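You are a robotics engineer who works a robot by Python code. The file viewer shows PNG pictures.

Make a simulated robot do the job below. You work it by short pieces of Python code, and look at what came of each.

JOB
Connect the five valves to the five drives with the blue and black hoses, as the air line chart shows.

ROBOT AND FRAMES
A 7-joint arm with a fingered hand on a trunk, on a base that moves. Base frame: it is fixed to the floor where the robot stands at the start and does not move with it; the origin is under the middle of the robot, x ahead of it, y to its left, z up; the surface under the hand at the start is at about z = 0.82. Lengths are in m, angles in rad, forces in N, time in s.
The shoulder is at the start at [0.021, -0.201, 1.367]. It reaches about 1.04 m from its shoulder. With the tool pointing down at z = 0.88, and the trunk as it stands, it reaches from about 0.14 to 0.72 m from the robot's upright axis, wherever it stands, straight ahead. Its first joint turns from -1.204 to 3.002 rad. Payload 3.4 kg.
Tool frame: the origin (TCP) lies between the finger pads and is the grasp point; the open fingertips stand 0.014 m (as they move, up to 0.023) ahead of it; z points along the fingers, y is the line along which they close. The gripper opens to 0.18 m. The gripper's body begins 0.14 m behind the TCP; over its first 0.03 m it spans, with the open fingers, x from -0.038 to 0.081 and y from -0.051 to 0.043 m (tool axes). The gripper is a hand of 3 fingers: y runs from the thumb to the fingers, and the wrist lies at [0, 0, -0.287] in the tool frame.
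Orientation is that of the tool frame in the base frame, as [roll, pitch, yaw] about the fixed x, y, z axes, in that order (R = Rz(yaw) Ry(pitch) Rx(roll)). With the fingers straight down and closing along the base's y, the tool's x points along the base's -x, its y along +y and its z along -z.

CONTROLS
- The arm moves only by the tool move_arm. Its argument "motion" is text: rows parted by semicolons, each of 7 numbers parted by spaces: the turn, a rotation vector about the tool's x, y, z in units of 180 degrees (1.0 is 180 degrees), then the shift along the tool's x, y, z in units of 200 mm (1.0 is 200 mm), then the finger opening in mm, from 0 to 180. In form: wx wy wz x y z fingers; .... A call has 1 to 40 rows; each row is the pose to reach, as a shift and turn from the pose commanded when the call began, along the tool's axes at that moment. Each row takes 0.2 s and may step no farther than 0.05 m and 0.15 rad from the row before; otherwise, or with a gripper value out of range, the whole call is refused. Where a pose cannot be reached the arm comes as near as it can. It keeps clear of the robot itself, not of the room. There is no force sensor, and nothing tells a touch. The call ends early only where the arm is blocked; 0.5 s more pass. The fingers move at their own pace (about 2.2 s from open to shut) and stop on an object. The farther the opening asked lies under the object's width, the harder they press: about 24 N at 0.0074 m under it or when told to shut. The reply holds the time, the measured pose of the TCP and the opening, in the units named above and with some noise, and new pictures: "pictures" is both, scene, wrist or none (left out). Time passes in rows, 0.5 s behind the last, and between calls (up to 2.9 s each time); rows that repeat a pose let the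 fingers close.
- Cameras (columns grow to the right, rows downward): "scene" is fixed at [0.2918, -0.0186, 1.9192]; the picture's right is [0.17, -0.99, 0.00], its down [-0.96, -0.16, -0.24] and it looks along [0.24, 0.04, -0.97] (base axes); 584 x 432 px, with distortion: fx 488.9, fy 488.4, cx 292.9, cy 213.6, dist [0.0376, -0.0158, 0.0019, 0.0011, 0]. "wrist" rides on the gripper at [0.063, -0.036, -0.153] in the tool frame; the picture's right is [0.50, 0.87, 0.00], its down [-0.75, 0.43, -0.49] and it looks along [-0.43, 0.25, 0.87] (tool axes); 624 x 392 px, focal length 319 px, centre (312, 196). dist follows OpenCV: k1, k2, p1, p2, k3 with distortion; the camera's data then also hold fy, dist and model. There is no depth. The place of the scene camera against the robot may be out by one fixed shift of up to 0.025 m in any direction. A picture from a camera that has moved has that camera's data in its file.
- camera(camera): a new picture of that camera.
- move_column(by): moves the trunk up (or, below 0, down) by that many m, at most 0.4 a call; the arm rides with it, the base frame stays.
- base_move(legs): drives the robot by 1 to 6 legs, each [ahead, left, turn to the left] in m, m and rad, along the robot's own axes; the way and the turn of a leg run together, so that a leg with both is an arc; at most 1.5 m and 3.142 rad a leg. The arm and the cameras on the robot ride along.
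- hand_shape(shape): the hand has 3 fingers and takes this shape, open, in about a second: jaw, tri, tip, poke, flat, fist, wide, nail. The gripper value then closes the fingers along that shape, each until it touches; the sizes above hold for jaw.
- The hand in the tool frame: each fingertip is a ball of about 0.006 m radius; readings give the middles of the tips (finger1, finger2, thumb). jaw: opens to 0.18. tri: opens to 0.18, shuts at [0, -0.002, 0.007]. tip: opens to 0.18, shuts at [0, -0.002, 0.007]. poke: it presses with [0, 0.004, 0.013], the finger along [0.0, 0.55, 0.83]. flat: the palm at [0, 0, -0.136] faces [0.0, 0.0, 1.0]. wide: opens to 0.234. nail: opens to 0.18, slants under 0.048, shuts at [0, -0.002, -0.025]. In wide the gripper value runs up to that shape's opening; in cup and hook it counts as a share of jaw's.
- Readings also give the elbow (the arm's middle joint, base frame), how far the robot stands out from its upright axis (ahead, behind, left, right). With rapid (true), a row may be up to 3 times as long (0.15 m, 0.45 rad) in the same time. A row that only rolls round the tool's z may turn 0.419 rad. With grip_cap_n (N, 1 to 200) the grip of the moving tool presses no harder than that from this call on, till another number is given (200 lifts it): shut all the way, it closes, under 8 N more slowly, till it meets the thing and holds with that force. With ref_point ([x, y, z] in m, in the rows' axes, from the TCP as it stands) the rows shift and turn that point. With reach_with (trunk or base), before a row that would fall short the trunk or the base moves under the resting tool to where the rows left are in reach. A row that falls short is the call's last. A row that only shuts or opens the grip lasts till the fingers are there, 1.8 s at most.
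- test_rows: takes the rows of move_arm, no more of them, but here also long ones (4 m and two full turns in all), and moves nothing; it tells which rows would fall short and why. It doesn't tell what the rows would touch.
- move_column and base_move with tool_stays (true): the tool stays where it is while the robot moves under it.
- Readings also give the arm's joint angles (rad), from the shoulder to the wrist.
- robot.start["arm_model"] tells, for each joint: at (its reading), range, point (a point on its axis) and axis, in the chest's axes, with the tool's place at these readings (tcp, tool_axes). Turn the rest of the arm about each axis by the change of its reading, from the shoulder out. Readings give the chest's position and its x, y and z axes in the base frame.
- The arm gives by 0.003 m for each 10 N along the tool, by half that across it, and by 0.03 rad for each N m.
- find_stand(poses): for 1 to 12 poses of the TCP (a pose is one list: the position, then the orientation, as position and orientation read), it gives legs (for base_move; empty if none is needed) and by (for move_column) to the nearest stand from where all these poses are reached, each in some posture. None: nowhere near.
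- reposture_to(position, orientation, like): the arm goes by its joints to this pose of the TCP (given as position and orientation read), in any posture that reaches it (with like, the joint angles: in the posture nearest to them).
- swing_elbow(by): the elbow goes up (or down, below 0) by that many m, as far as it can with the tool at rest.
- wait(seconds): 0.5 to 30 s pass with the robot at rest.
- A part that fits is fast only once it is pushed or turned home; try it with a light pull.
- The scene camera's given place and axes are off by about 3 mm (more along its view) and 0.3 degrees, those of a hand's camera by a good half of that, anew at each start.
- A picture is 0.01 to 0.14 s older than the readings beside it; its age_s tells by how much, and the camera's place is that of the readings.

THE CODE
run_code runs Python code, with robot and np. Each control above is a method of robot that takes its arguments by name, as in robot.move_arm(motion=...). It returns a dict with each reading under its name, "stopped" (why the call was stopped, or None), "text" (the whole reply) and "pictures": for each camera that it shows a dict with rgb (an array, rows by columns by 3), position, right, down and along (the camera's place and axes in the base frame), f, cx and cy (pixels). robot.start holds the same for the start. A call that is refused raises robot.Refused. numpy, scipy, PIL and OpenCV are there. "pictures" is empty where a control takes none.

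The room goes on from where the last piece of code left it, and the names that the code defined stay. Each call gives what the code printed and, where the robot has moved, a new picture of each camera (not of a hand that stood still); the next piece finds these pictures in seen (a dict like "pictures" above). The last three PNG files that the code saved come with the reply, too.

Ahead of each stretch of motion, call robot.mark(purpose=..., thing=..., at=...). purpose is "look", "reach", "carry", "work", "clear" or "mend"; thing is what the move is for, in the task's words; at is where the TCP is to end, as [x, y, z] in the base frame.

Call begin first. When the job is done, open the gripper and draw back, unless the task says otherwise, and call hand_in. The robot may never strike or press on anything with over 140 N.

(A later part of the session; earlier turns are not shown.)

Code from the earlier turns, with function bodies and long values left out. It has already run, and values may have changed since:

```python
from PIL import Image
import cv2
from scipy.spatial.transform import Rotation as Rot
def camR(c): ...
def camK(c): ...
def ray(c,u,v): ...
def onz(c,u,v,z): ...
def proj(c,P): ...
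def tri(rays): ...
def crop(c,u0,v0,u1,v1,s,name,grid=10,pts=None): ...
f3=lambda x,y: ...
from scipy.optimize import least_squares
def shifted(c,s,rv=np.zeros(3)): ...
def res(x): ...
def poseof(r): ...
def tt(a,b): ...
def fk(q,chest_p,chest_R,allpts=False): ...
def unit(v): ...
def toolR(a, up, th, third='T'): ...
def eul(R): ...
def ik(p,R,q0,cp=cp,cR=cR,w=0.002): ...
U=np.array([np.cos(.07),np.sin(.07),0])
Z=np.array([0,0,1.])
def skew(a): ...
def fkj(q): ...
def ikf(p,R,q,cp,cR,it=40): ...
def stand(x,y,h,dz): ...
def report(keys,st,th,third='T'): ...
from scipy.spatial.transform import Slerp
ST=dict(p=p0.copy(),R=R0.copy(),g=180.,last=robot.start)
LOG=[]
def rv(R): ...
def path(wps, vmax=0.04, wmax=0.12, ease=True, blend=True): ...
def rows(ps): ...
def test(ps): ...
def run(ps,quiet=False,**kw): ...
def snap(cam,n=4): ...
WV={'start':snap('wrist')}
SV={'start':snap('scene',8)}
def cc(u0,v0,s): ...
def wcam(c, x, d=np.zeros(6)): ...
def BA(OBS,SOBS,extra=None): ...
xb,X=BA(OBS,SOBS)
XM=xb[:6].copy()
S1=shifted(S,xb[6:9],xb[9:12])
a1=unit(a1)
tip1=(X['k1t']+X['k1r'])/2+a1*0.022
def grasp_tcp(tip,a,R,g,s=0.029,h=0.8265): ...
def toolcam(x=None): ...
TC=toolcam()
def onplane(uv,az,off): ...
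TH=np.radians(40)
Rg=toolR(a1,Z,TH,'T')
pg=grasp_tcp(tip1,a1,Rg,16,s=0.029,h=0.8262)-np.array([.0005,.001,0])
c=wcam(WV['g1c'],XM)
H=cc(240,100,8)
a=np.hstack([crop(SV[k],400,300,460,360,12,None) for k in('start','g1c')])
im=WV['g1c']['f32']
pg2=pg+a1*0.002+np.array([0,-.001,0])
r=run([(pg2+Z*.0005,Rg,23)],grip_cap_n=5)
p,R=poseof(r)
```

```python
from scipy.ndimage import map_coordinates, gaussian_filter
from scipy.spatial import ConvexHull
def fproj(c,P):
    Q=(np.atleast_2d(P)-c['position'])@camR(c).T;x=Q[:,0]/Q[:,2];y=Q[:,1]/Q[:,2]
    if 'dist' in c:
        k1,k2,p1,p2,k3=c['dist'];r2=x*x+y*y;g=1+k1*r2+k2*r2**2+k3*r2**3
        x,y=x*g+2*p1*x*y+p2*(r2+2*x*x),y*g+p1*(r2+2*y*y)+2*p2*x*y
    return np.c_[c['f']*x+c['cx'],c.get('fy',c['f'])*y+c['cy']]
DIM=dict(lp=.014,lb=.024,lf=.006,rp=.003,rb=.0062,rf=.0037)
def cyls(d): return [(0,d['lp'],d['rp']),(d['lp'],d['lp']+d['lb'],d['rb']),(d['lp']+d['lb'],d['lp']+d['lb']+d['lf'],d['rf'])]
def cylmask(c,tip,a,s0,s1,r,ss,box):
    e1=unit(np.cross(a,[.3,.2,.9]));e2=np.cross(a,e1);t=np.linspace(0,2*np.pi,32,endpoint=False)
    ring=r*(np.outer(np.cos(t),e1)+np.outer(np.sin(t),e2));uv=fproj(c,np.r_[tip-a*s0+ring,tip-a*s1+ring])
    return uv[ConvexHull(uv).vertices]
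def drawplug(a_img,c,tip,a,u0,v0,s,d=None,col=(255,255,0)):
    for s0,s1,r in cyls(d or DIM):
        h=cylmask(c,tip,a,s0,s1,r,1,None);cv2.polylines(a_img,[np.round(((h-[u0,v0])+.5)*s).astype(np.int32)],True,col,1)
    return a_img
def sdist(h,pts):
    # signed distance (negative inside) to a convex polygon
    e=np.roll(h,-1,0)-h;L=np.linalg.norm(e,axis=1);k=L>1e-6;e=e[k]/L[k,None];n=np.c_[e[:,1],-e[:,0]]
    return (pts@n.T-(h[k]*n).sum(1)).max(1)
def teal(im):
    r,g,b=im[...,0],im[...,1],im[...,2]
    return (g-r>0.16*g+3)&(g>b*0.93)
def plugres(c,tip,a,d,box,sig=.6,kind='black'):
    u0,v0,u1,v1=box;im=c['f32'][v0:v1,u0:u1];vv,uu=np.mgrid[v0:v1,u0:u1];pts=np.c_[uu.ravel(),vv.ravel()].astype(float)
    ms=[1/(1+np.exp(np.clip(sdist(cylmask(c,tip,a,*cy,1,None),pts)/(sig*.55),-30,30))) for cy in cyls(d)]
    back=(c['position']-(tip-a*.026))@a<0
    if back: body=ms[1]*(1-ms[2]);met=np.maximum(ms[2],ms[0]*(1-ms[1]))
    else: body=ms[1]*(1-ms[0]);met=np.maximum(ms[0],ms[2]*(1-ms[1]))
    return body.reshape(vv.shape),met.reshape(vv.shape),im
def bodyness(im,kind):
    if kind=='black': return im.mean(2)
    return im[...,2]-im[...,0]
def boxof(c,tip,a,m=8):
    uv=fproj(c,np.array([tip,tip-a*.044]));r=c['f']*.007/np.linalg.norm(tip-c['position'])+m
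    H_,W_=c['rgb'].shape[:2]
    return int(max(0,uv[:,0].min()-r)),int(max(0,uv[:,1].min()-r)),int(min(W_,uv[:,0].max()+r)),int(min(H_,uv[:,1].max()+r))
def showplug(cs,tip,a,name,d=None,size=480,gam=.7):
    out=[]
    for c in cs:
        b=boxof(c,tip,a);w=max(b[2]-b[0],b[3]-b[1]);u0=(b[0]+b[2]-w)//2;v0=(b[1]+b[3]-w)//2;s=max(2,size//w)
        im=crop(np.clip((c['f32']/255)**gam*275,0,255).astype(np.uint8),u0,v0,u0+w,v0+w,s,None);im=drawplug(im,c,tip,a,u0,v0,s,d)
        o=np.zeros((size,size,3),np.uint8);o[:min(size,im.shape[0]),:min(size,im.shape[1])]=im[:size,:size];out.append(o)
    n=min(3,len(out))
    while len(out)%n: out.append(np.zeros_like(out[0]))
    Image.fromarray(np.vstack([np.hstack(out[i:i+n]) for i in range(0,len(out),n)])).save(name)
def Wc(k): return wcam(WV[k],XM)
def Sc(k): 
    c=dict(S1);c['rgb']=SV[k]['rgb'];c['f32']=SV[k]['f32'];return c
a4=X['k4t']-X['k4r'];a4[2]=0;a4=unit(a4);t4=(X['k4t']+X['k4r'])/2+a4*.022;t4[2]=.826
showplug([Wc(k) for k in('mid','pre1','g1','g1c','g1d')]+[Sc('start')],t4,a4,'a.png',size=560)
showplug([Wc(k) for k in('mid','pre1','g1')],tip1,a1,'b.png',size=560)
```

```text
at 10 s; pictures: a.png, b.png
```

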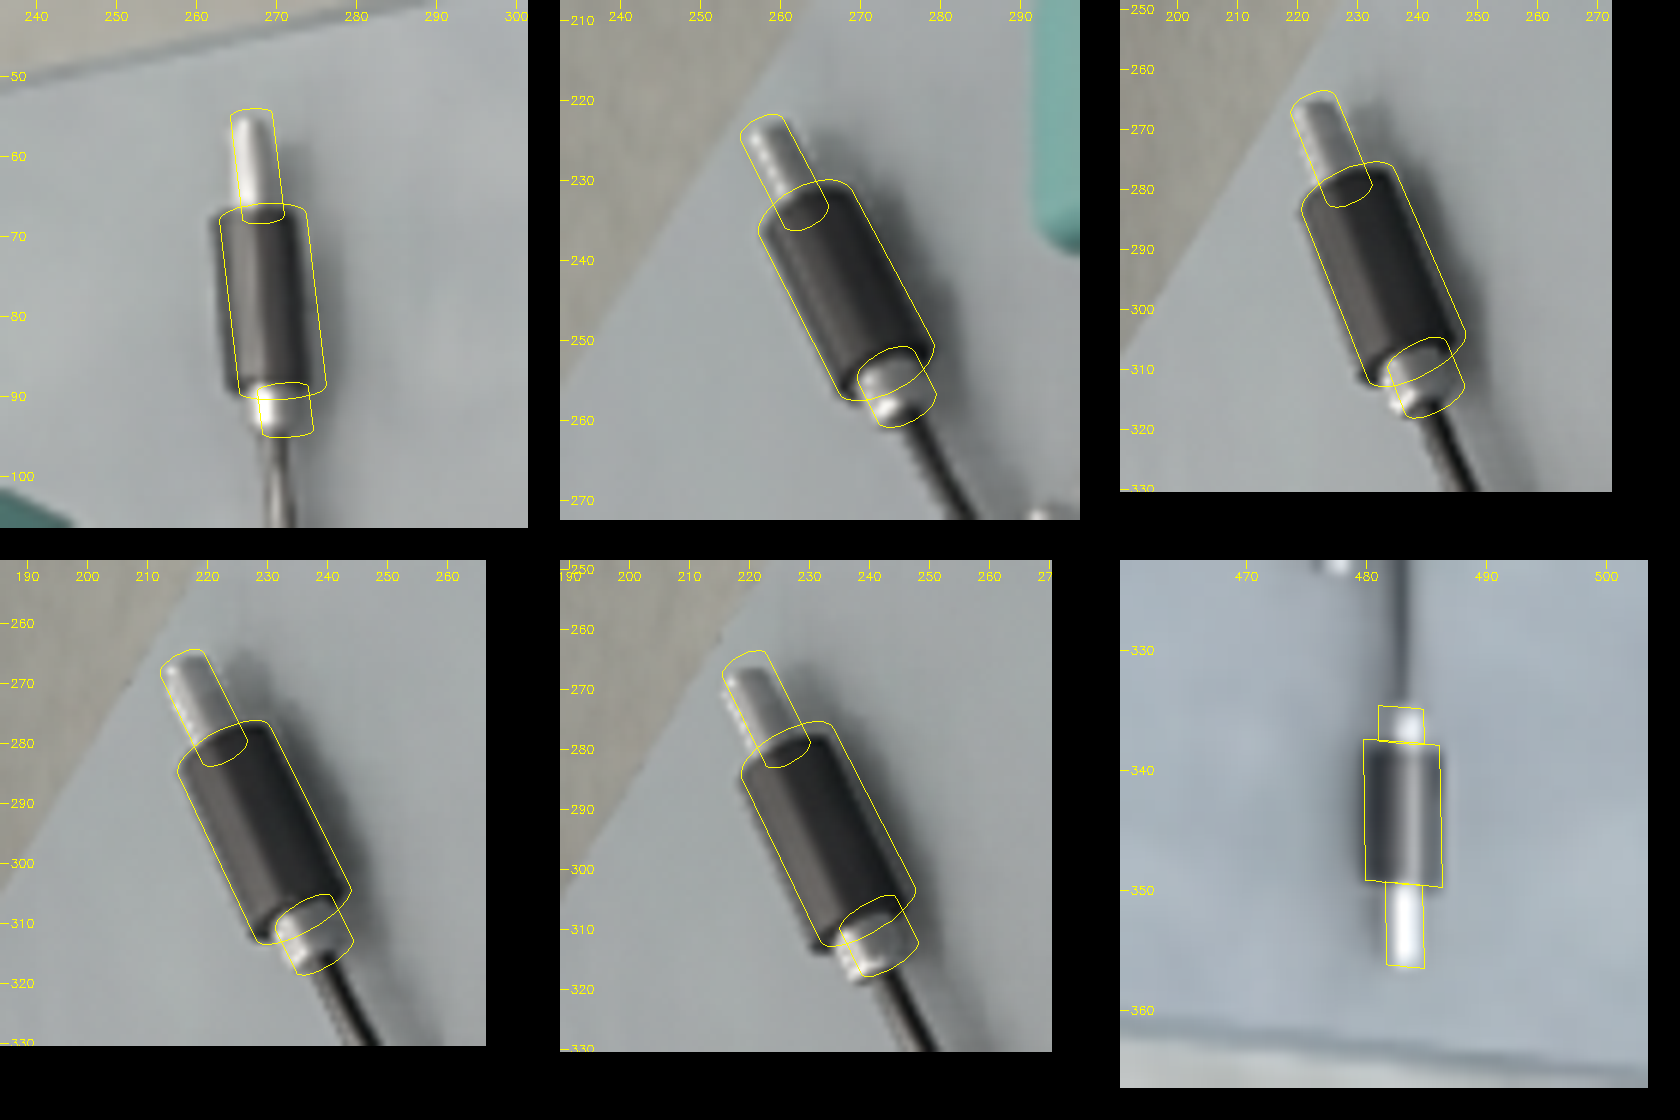

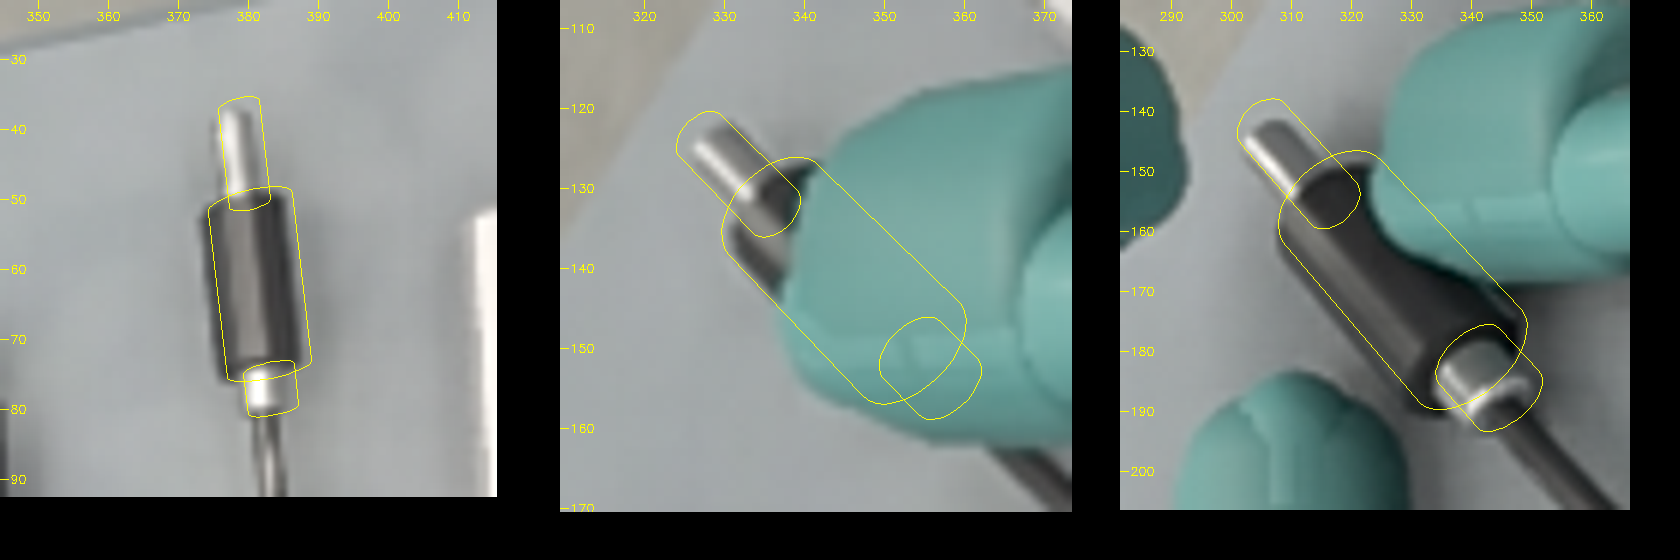

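```python
DIM=dict(lp=.013,lb=.024,lf=.006,rp=.003,rb=.0061,rf=.0037)
pg3=pg2-Z*.0022+np.array([0,.0005,0])
r=run([(pg3+Z*.001,Rg,19),(pg3,Rg,13),(pg3,Rg,13)],grip_cap_n=5)
WV['g1e']=snap('wrist')
p,R=poseof(r);print(p+np.array(r['fingertips'])@R.T)
crop(WV['g1e'],240,100,400,250,8,'a.png')
```

```text
t 11.2 pos [ 0.352  -0.2791  0.835 ] err mm [1.6 2.2 1.1] rot [-0.0001  0.0009 -0.002 ] w 0.0157 q [ 1.24  0.64 -1.93  1.41  1.92 -1.67  0.63] 
tips [[10.4, 3.6, 5.1], [-11.4, 4.5, 6.4], [0.1, -8.0, 4.2]] chest [0.0052, -0.0063, 1.3721]
[[ 0.3493 -0.2689  0.829 ]
 [ 0.3513 -0.2907  0.8274]
 [ 0.3437 -0.2799  0.8384]]
at 11 s; pictures: scene, wrist, a.png
```

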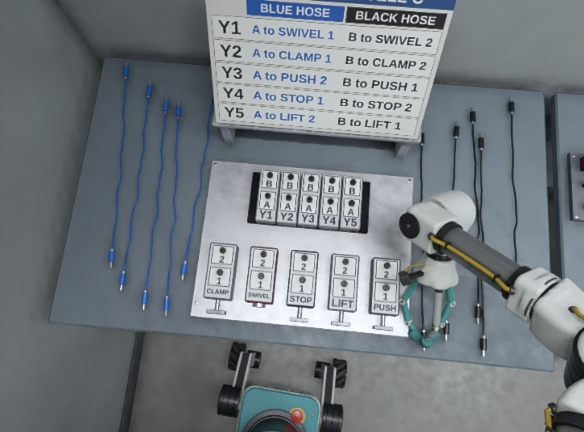

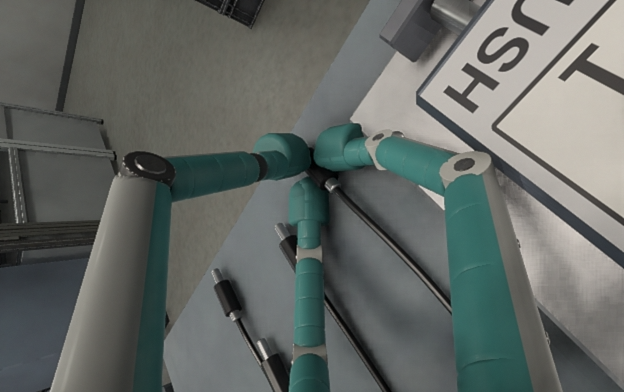

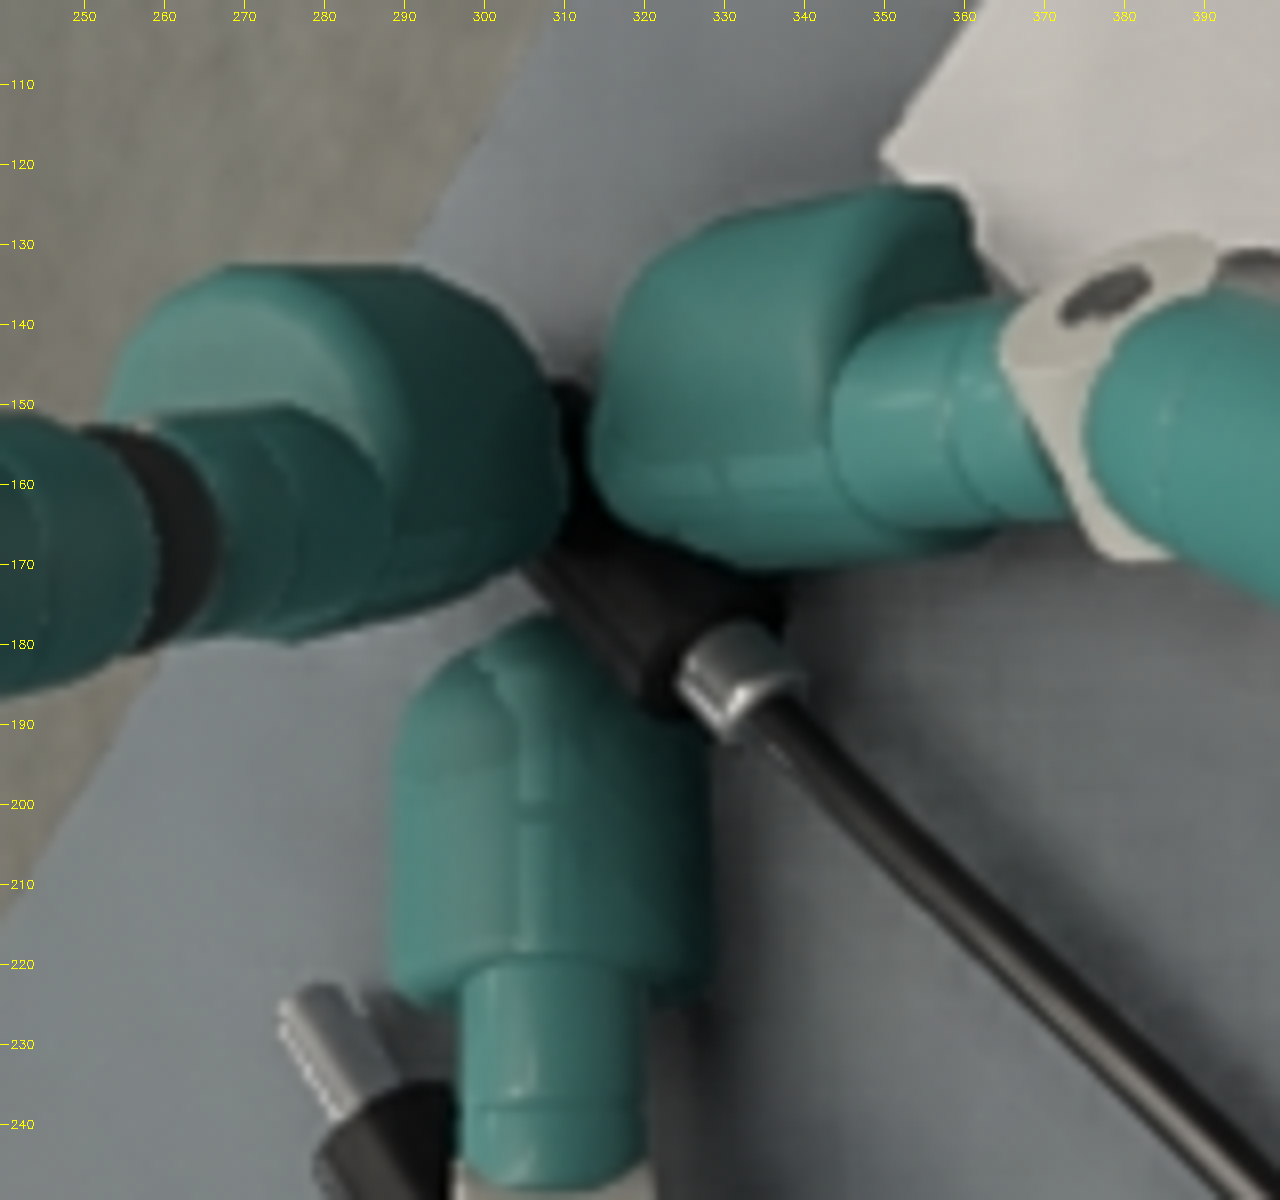

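```python
robot.mark(purpose='carry',thing='near plug of the first black hose',at=[0.651,-0.084,0.89])
r=run([(pg3+Z*h,Rg,13) for h in (.004,.012,.022,.032,.038)])
WV['l1']=snap('wrist');SV['l1']=snap('scene')
p,R=poseof(r);print(p+np.array(r['fingertips'])@R.T)
crop(WV['l1'],240,100,400,250,8,'a.png')
crop(SV['l1'],390,290,470,370,10,'b.png')
```

```text
t 12.8 pos [ 0.3498 -0.2812  0.8732] err mm [-0.6  0.1  1.3] rot [-0.0021  0.0007 -0.002 ] w 0.0151 q [ 1.3   0.7  -1.91  1.51  1.94 -1.72  0.68] 
tips [[10.4, 3.6, 5.1], [-11.4, 4.5, 6.4], [0.1, -8.0, 4.2]] chest [0.0053, -0.0062, 1.3721]
[[ 0.3471 -0.2711  0.8671]
 [ 0.3491 -0.2928  0.8657]
 [ 0.3415 -0.282   0.8766]]
at 13 s; pictures: scene, wrist, a.png, b.png
```

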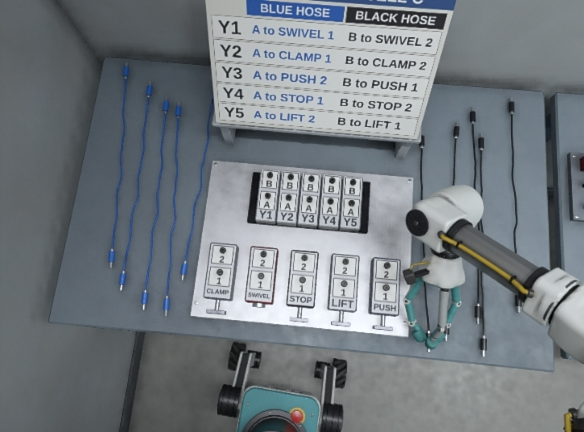

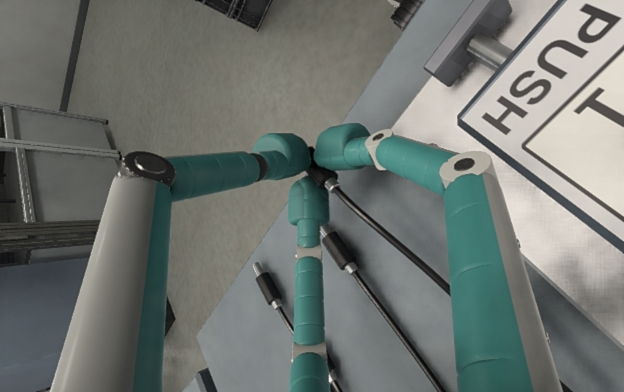

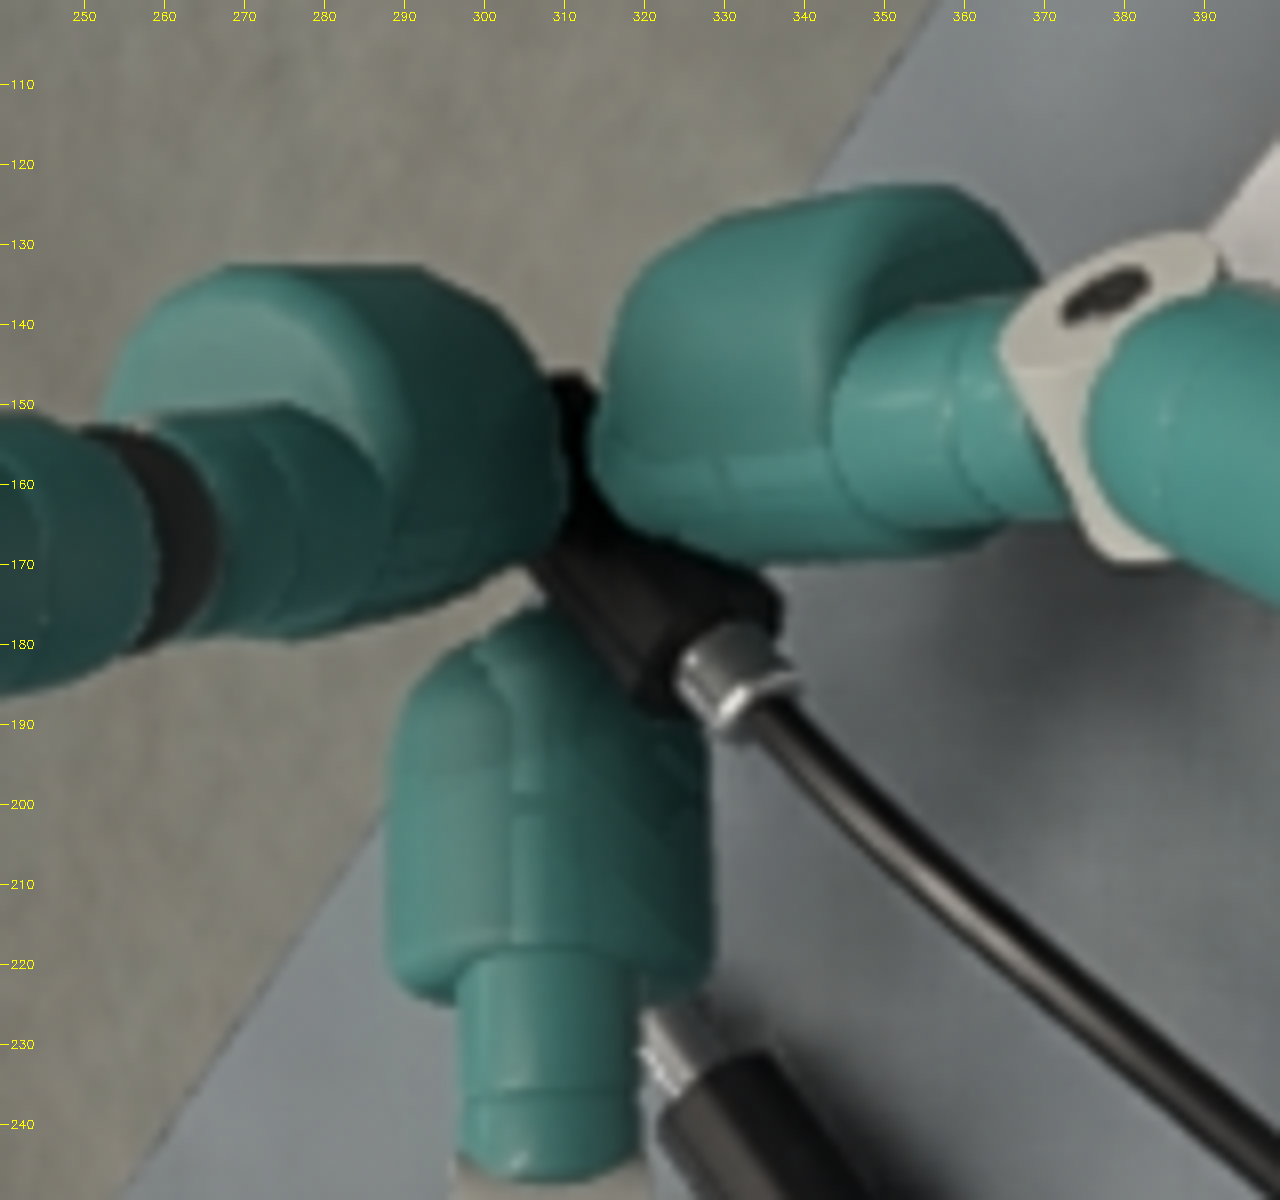

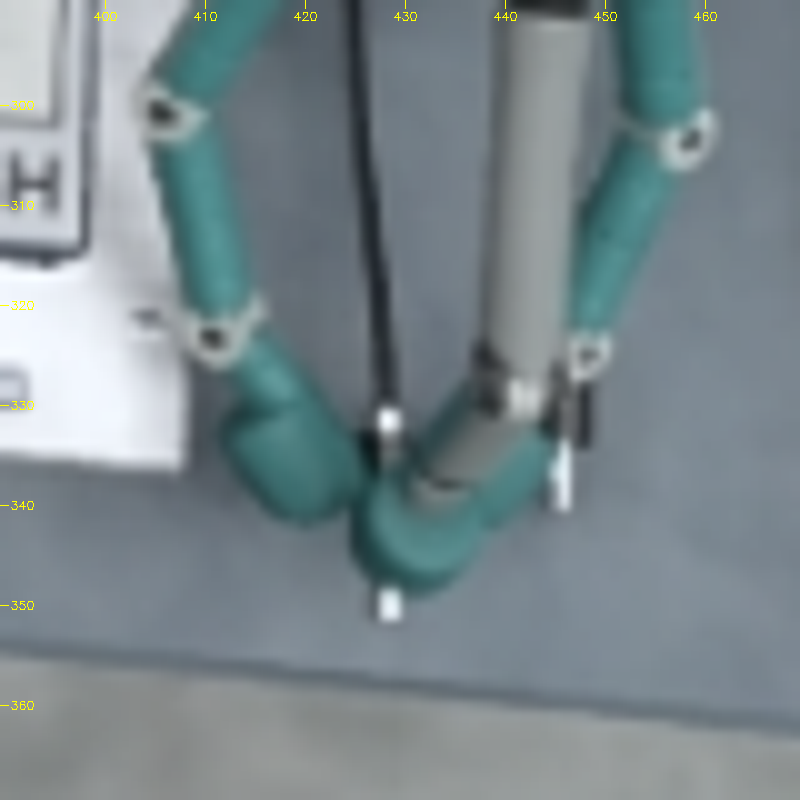

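```python
def contour(c,tip,a,d,step=1.5):
    hs=[cylmask(c,tip,a,*cy,1,None) for cy in cyls(d)]
    back=(c['position']-(tip-a*.025))@a<0
    front={0:[1,2],1:[2],2:[]} if back else {0:[],1:[0],2:[0,1]}
    out=[]
    for i,h in enumerate(hs):
        hh=np.r_[h,h[:1]];L=np.r_[0,np.cumsum(np.linalg.norm(np.diff(hh,axis=0),axis=1))];t=np.arange(0,L[-1],step)
        p=np.c_[np.interp(t,L,hh[:,0]),np.interp(t,L,hh[:,1])];j=np.clip(np.searchsorted(L,t,'right')-1,0,len(h)-1);e=(hh[j+1]-hh[j]);e/=np.linalg.norm(e,axis=1)[:,None]+1e-9;n=np.c_[e[:,1],-e[:,0]]
        ok=np.ones(len(p),bool)
        for k in front[i]: ok&=sdist(hs[k],p)>1.2
        out.append((p[ok],n[ok]))
    return out
def samp(im,p): return np.stack([map_coordinates(im[...,k],[p[...,1],p[...,0]],order=1,mode='nearest') for k in range(3)],-1)
def edges(c,tip,a,d,rng,parts=(0,1,2)):
    im=c['f32'];ts=np.arange(-rng,rng+.01,.25);out=[]
    for i,(p,n) in enumerate(contour(c,tip,a,d)):
        if i not in parts or len(p)==0: out.append(np.zeros((0,2)));continue
        P=p[:,None]+ts[None,:,None]*n[:,None];f=lambda x:np.sqrt(np.maximum(samp(im,x),0)+8)
        g=np.linalg.norm(f(P+.6*n[:,None])-f(P-.6*n[:,None]),axis=2);j=(g*np.exp(-(ts/rng)**2*.5)).argmax(1);k=np.arange(len(p));q=P[k,j]
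        ins=samp(im,q-1.8*n);ok=(g[k,j]>.8)&(j>0)&(j<len(ts)-1)&~teal(ins)&~teal(samp(im,p-2.5*n))
        out.append(q[ok])
    return out
def fitplug(cs,mk,x0,prior,d=None,rngs=(4,3,2,1.5,1.5),parts=(0,1,2),pr=True):
    d=d or DIM;x=np.array(x0,float)
    for rng in rngs:
        E=[edges(c,*mk(x),d,rng,parts) for c in cs]
        def f(x):
            tip,a=mk(x);r=[prior(x)]
            for c,e in zip(cs,E):
                for cy,q in zip(cyls(d),e):
                    if len(q): r.append(sdist(cylmask(c,tip,a,*cy,1,None),q)/.7)
            return np.concatenate(r)
        s=least_squares(f,x,loss='soft_l1',x_scale=.001,diff_step=None);x=s.x
    if pr: print('edges',[[len(q) for q in e] for e in E],'rms',np.round(np.sqrt(np.mean(s.fun**2))*.7,2))
    return x,E
def Tc(k):
    c=dict(TC);c['rgb']=WV[k]['rgb'];c['f32']=WV[k]['f32'];return c
def mkhand(x):
    a=unit([x[3],-np.sin(x[4]),np.cos(x[4])]);return x[:3]+a*.027,a
def inhand(k,th=None,x0=None,name='a.png'):
    tp=WV[k]['tips'];m=(tp[0]+tp[1])/2;th=TH if th is None else th
    x0=np.r_[m+[0,.001,.001],0,th] if x0 is None else x0
    def prior(x):
        tip,a=mkhand(x);ds=[np.linalg.norm(np.cross(t-tip,a)) for t in tp]
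        return np.array([(ds[0]-ds[1])/.0008,(ds[2]-.0118)/.001,x[3]/.1,(x[4]-th)/.15])
    x,E=fitplug([Tc(k)],mkhand,x0,prior);tip,a=mkhand(x)
    print('centre',np.round(x[:3]*1e3,1),'tip',np.round(tip*1e3,1),'a',a,'theta',np.degrees(x[4]).round(1),'ball dist',[round(np.linalg.norm(np.cross(t-tip,a))*1e3,1) for t in tp],'s',[round((tip-t)@a*1e3,1) for t in tp])
    im=crop(np.clip((WV[k]['f32']/255)**.6*290,0,255).astype(np.uint8),280,125,360,205,10,None,pts=np.vstack(E[0]));drawplug(im,TC,tip,a,280,125,10)
    if name: Image.fromarray(im).save(name)
    return tip,a,x
tipT,aT,xh=inhand('l1')
for k in('g1e','l1'):
    p,R=WV[k]['tool'];print(k,p+R@tipT,R@aT)
p,R=WV['l1']['tool'];showplug([Sc('l1')],p+R@tipT,R@aT,'b.png',size=700)
```

```text
edges [[0, 24, 32]] rms 0.47
centre [-0.6  4.4  9. ] tip [  1.1 -14.4  28.4] a [ 0.0604 -0.695   0.7165] theta 44.1 ball dist [np.float64(11.6), np.float64(10.8), np.float64(12.2)] s [np.float64(28.6), np.float64(29.6), np.float64(21.8)]
g1e [ 0.3211 -0.2815  0.8278] [-0.9961 -0.0505  0.0727]
l1 [ 0.3189 -0.2836  0.866 ] [-0.9961 -0.0503  0.0726]
at 13 s; pictures: a.png, b.png
```

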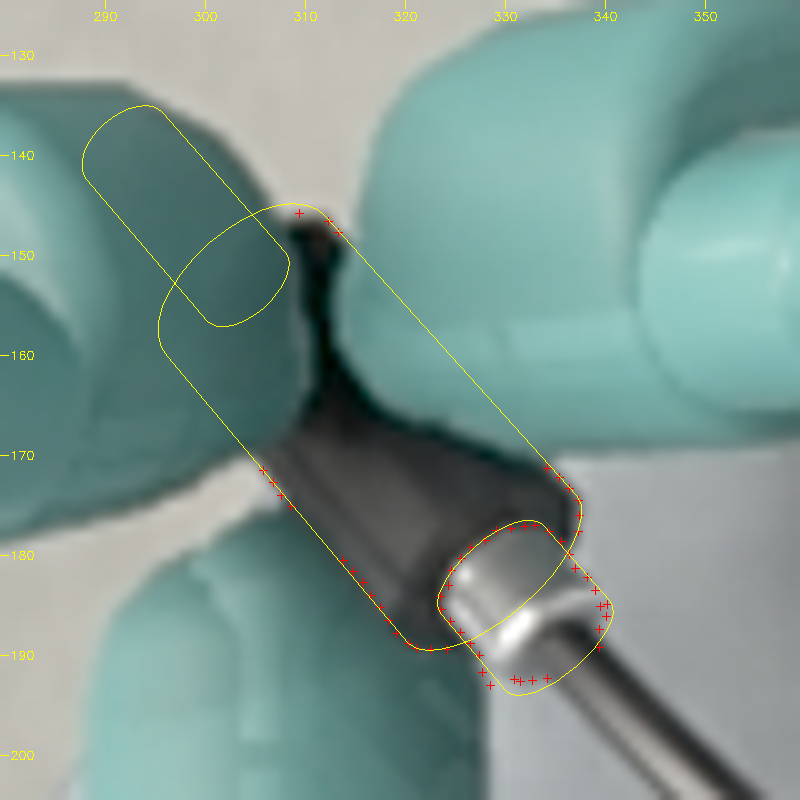

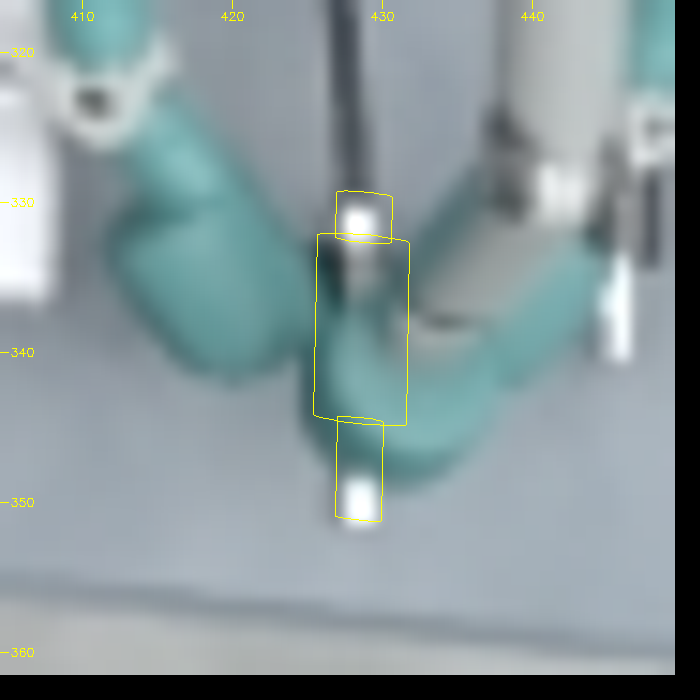

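```python
def mktable(x,z=.826):
    a=np.array([np.cos(x[2]),np.sin(x[2]),0]);return np.r_[x[:2],z]+a*.025,a
sets=[('g1',t4,a4),('g1c',t4,a4),('g1d',t4,a4),('pre1',t4,a4),('g1',tip1,a1),('g1d',tip1+a1*.002+[0,-.001,0],a1),('mid',tip1,a1),('mid',t4,a4)]
xs=[];Es=[]
for k,t,a in sets:
    x,E=fitplug([Wc(k)],mktable,np.r_[(t-a*.026)[:2],np.arctan2(a[1],a[0])],lambda x:np.zeros(1),rngs=(3,3,2,2,2));xs.append(x);Es.append(E[0]);print(k,mktable(x))
keys=list(DIM)
def f(y):
    d=dict(zip(keys,y[:6]));r=[]
    for i,(k,_,_) in enumerate(sets):
        tip,a=mktable(y[6+3*i:9+3*i]);c=Wc(k)
        for cy,q in zip(cyls(d),Es[i]):
            if len(q): r.append(sdist(cylmask(c,tip,a,*cy,1,None),q)/.7)
    return np.concatenate(r)
s=least_squares(f,np.r_[[DIM[k] for k in keys],np.ravel(xs)],loss='soft_l1',x_scale=.001);print(dict(zip(keys,np.round(s.x[:6]*1e3,2))))
DIM=dict(zip(keys,s.x[:6]))
showplug([Wc('g1d')],*mktable(s.x[6+15:6+18]),'a.png',size=900)
for r_ in LOG: print(r_['position'],r_['orientation'])
```

```text
edges [[19, 58, 24]] rms 0.38
g1 (array([ 0.3287, -0.4085,  0.826 ]), array([-0.9989, -0.0461,  0.    ]))
edges [[21, 59, 19]] rms 0.43
g1c (array([ 0.329 , -0.4077,  0.826 ]), array([-0.9986, -0.0534,  0.    ]))
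edges [[21, 58, 25]] rms 0.45
g1d (array([ 0.3296, -0.4092,  0.826 ]), array([-0.9985, -0.0552,  0.    ]))
edges [[12, 43, 17]] rms 0.39
pre1 (array([ 0.3298, -0.407 ,  0.826 ]), array([-0.9989, -0.0478,  0.    ]))
edges [[21, 52, 31]] rms 0.63
g1 (array([ 0.325 , -0.2839,  0.826 ]), array([-0.9942, -0.1073,  0.    ]))
edges [[22, 56, 27]] rms 0.61
g1d (array([ 0.3226, -0.2831,  0.826 ]), array([-0.9989, -0.0459,  0.    ]))
edges [[17, 43, 15]] rms 0.77
mid (array([ 0.3248, -0.2844,  0.826 ]), array([-0.9917, -0.1289,  0.    ]))
edges [[17, 39, 13]] rms 0.63
mid (array([ 0.3292, -0.4093,  0.826 ]), array([-0.9971, -0.0756,  0.    ]))
{'lp': np.float64(12.86), 'lb': np.float64(23.78), 'lf': np.float64(5.6), 'rp': np.float64(2.62), 'rb': np.float64(6.05), 'rf': np.float64(3.52)}
[0.4519, -0.3051, 1.0172] [-2.713, -0.182, 2.497]
[0.3994, -0.2761, 0.8961] [-2.182, 0.001, 1.687]
[0.3552, -0.2803, 0.8395] [-2.187, -0.003, 1.676]
[0.3531, -0.2797, 0.8383] [-2.268, 0.002, 1.683]
[0.3505, -0.283, 0.8383] [-2.268, 0.002, 1.682]
[0.352, -0.2791, 0.835] [-2.268, 0.0, 1.682]
[0.3498, -0.2812, 0.8732] [-2.268, 0.002, 1.682]
at 13 s; pictures: a.png
```

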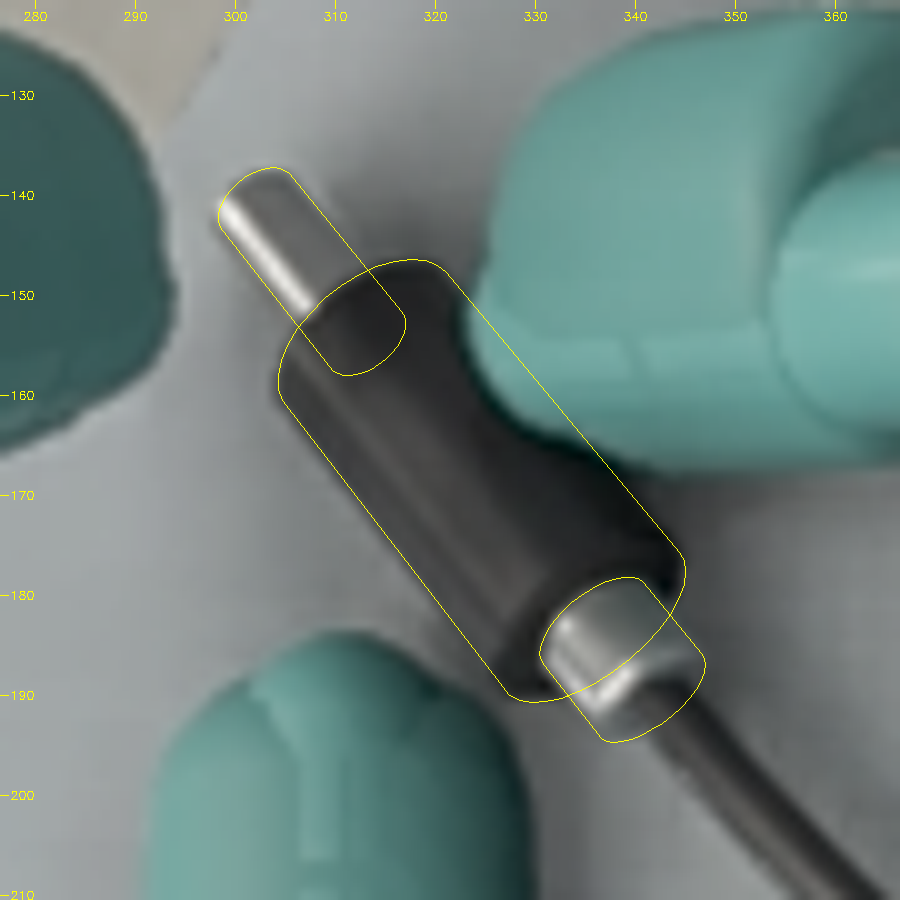

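```python
def inhand(k,th=None,x0=None,name='a.png',sth=.02):
    tp=WV[k]['tips'];m=(tp[0]+tp[1])/2;th=TH if th is None else th
    x0=np.r_[m+[0,.001,.001],0,th] if x0 is None else x0
    def prior(x):
        tip,a=mkhand(x);ds=[np.linalg.norm(np.cross(t-tip,a)) for t in tp]
        return np.array([(ds[0]-ds[1])/.0006,(ds[2]-.012)/.001,x[3]/.1,(x[4]-th)/sth])*2
    x,E=fitplug([Tc(k)],mkhand,x0,prior);tip,a=mkhand(x)
    print('centre',np.round(x[:3]*1e3,1),'tip',np.round(tip*1e3,1),'a',a,'theta',np.degrees(x[4]).round(1),'ball dist',[float(round(np.linalg.norm(np.cross(t-tip,a))*1e3,1)) for t in tp],'s',[float(round((tip-t)@a*1e3,1)) for t in tp])
    im=crop(np.clip((WV[k]['f32']/255)**.6*290,0,255).astype(np.uint8),280,125,360,205,8,None,pts=np.vstack(E[0]));drawplug(im,TC,tip,a,280,125,8)
    if name: Image.fromarray(im).save(name)
    return tip,a,x
tipT,aT,xh=inhand('l1',x0=xh,name=None)
def Rfor(aT,a,zdir):
    # tool orientation that puts the plug axis aT (tool) along a (base), with tool z leaning towards zdir
    e2=unit(Z-aT*(aT@Z));a=unit(a);f2=unit(np.array(zdir,float)-a*(a@np.array(zdir,float)))
    return np.array([a,f2,np.cross(a,f2)]).T@np.array([aT,e2,np.cross(aT,e2)])
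PORT={'Y5B':np.array([.651,-.084,.876])}
Rd=Rfor(aT,unit([-.85,-.3,-.4]),-Z)
Ri=Rfor(aT,-Z,U)
Rh=Rfor(aT,unit([-.6,-.1,-.8]),U-Z*0.)
hov=PORT['Y5B']+Z*.012-Ri@tipT
wp=[(np.array([.33,-.33,.93]),Rfor(aT,unit([-.95,-.2,-.2]),-Z),13),(np.array([.295,-.40,.965]),Rd,13),(np.array([.36,-.33,1.04]),Rh,13),(np.array([.53,-.17,1.04]),Ri,13)]
ps=path(wp,vmax=.035);print(len(ps),test(ps))
```

```text
edges [[0, 27, 31]] rms 0.39
centre [-0.4  4.8  7.9] tip [  0.4 -12.6  28.5] a [ 0.0272 -0.6441  0.7644] theta 40.1 ball dist [11.1, 11.1, 12.1] s [28.1, 28.3, 21.6]
18 would fall short: row 10, 11, 12, 13, 14, 15, 16, 17, 18 (row 10: joint 4 at its end (1 is at the shoulder); short by 0.008 m and 0.035 rad; another posture of the arm reaches the last pose; with reach_with the robot looks for a place from which the rows are in reach)
fingertips at the last pose, as now bent (base frame): [[0.534, -0.159, 1.039], [0.538, -0.179, 1.04], [0.527, -0.17, 1.032]]
at 13 s; pictures: scene, wrist
```

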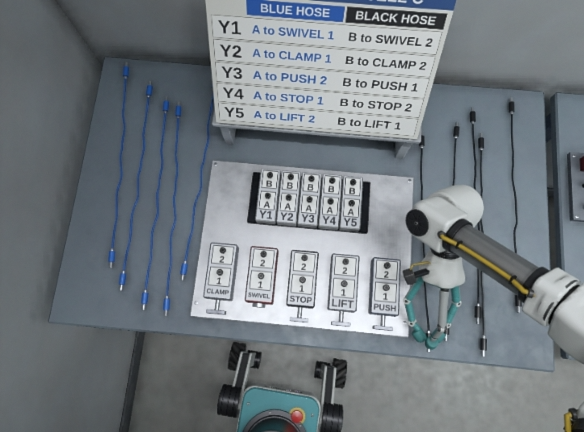

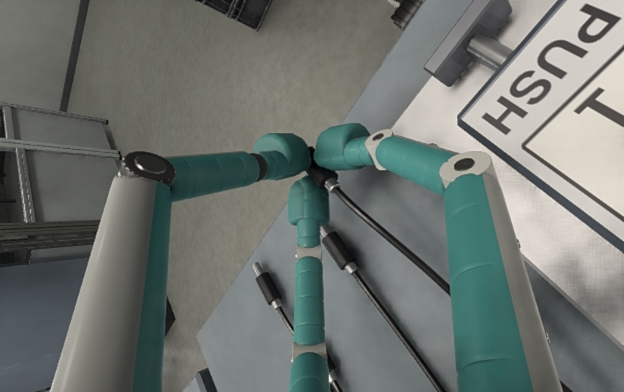

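```python
ps=path(wp[:2],vmax=.03);print(len(ps),test(ps))
r=run(ps)
WV['d1']=snap('wrist');SV['d1']=snap('scene')
inhand('d1',x0=xh,sth=.1)
crop(SV['d1'],360,100,584,380,5,'b.png',20)
```

```text
7 every row is in reach
fingertips at the last pose, as now bent (base frame): [[0.292, -0.39, 0.96], [0.301, -0.409, 0.958], [0.286, -0.403, 0.965]]
t 14.6 pos [ 0.2946 -0.4001  0.9665] err mm [-0.4 -0.1  1.5] rot [-0.0013  0.0021 -0.001 ] w 0.015 q [ 1.57  1.32 -1.96  2.24  1.57 -1.64  0.55] 
tips [[10.4, 3.6, 5.1], [-11.4, 4.5, 6.4], [0.1, -8.0, 4.2]] chest [0.0036, -0.0074, 1.3689]
edges [[0, 27, 25]] rms 0.4
centre [-0.4  4.6  8.1] tip [  0.6 -14.8  26.8] a [ 0.0367 -0.7203  0.6927] theta 46.1 ball dist [11.2, 11.0, 11.6] s [28.0, 28.5, 20.6]
at 16 s; pictures: scene, wrist, a.png, b.png
```

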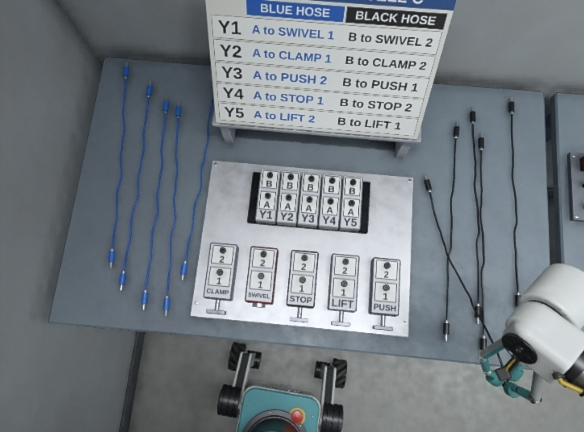

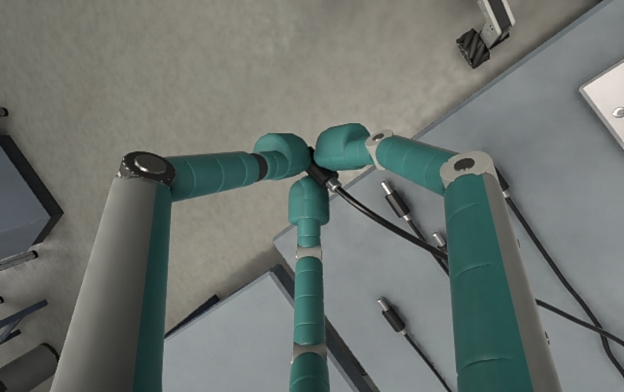

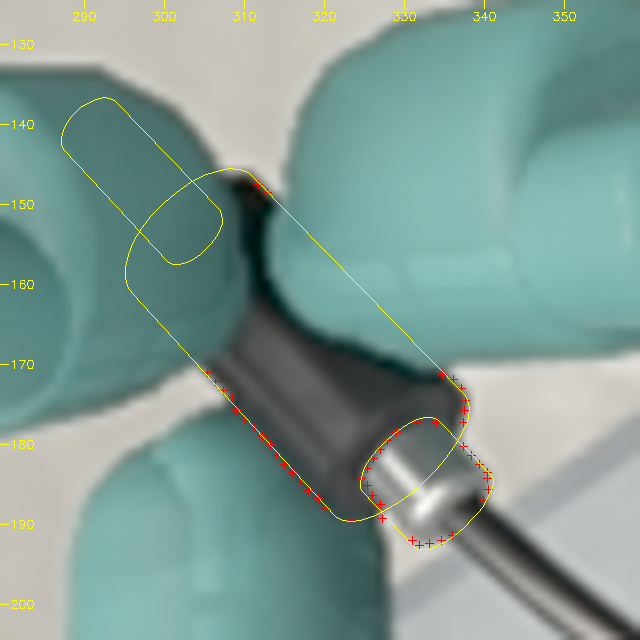

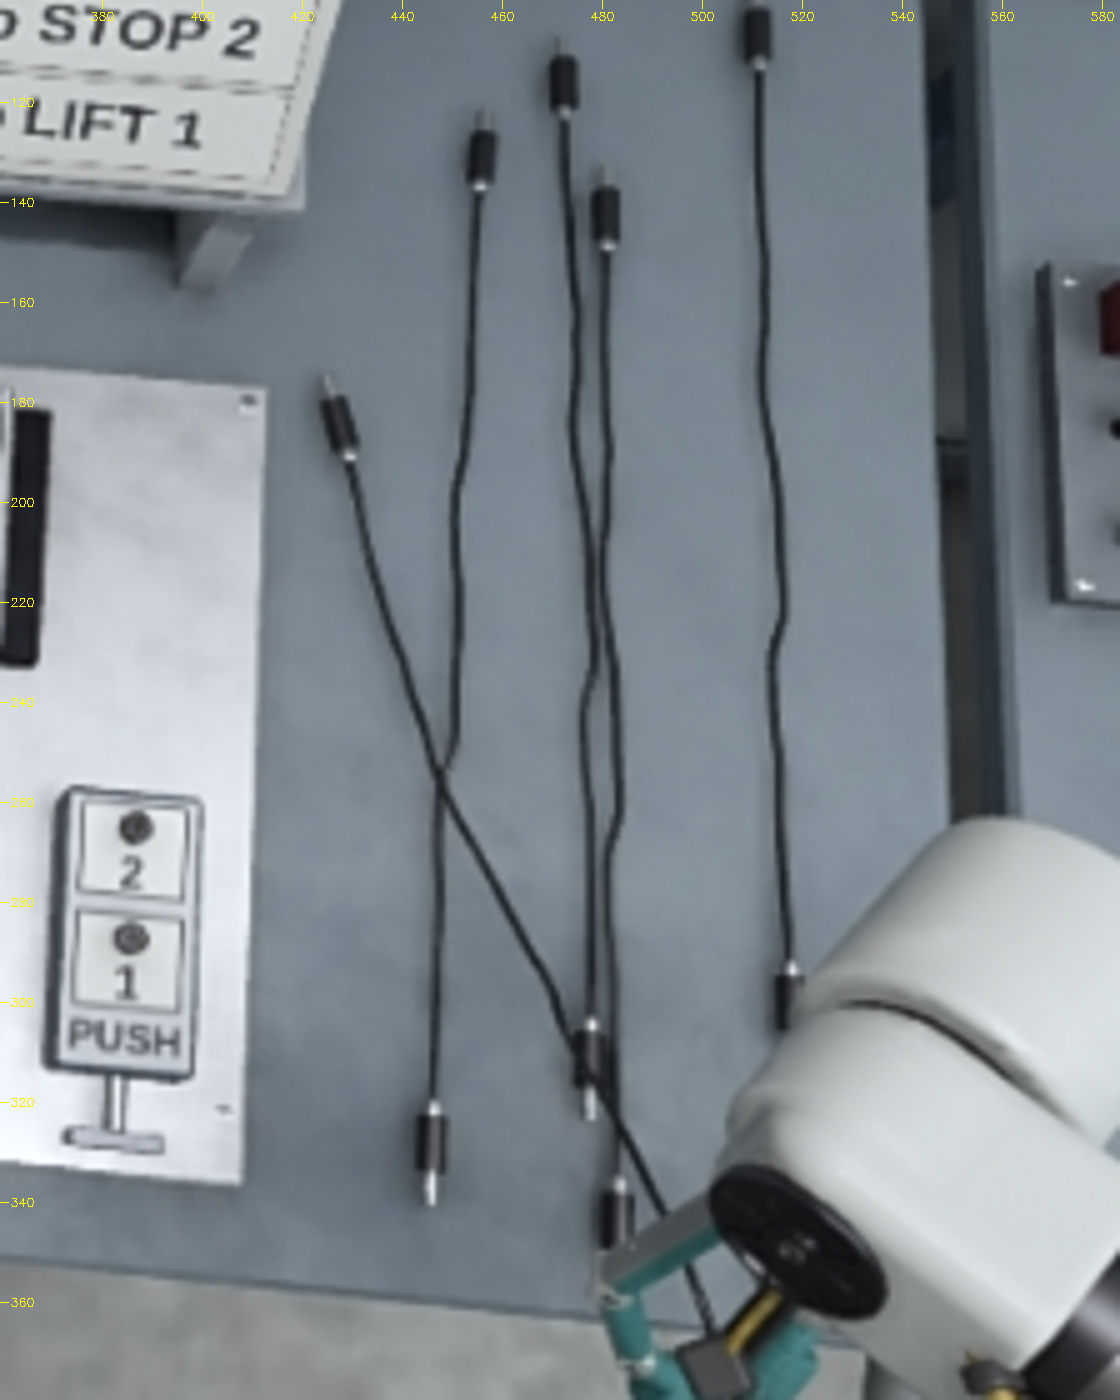

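```python
def slerp(Ra,Rb,t): return Slerp([0,1],Rot.from_matrix([Ra,Rb]))(t).as_matrix()
hov=PORT['Y5B']+Z*.045-Ri@tipT
wp=[(np.array([.45,-.30,1.01]),slerp(Rd,Ri,.3),13),(np.array([.59,-.16,1.02]),slerp(Rd,Ri,.75),13),(hov,Ri,13)]
ps=path(wp,vmax=.035);t_=test(ps);print(len(ps),t_)
if t_.startswith('every'):
    r=run(ps)
    WV['h1']=snap('wrist');SV['h1']=snap('scene')
    inhand('h1',x0=xh,sth=.1)
    Image.fromarray(WV['h1']['rgb']).resize((624*3,392*3),Image.LANCZOS).save('w.png')
    crop(SV['h1'],240,100,520,330,5,'b.png',20)
```

```text
16 every row is in reach
fingertips at the last pose, as now bent (base frame): [[0.647, -0.073, 0.95], [0.651, -0.094, 0.951], [0.639, -0.084, 0.943]]
t 19.7 pos [ 0.6431 -0.0835  0.9533] err mm [0.8 0.9 2.4] rot [-0.002   0.0024  0.0038] w 0.0136 q [ 1.25  0.68 -1.87  1.96  0.38 -1.16  1.57] 
tips [[11.0, 5.6, 7.2], [-11.7, 5.8, 6.4], [0.1, -13.1, 7.2]] chest [0.0048, -0.0044, 1.3718]
edges [[0, 7, 11]] rms 0.84
centre [-0.3  7.4  5.4] tip [  0.5 -11.8  24.4] a [ 0.0301 -0.7112  0.7023] theta 45.4 ball dist [11.2, 11.5, 13.1] s [24.2, 25.5, 11.2]
at 20 s; pictures: scene, wrist, a.png, w.png, b.png
```

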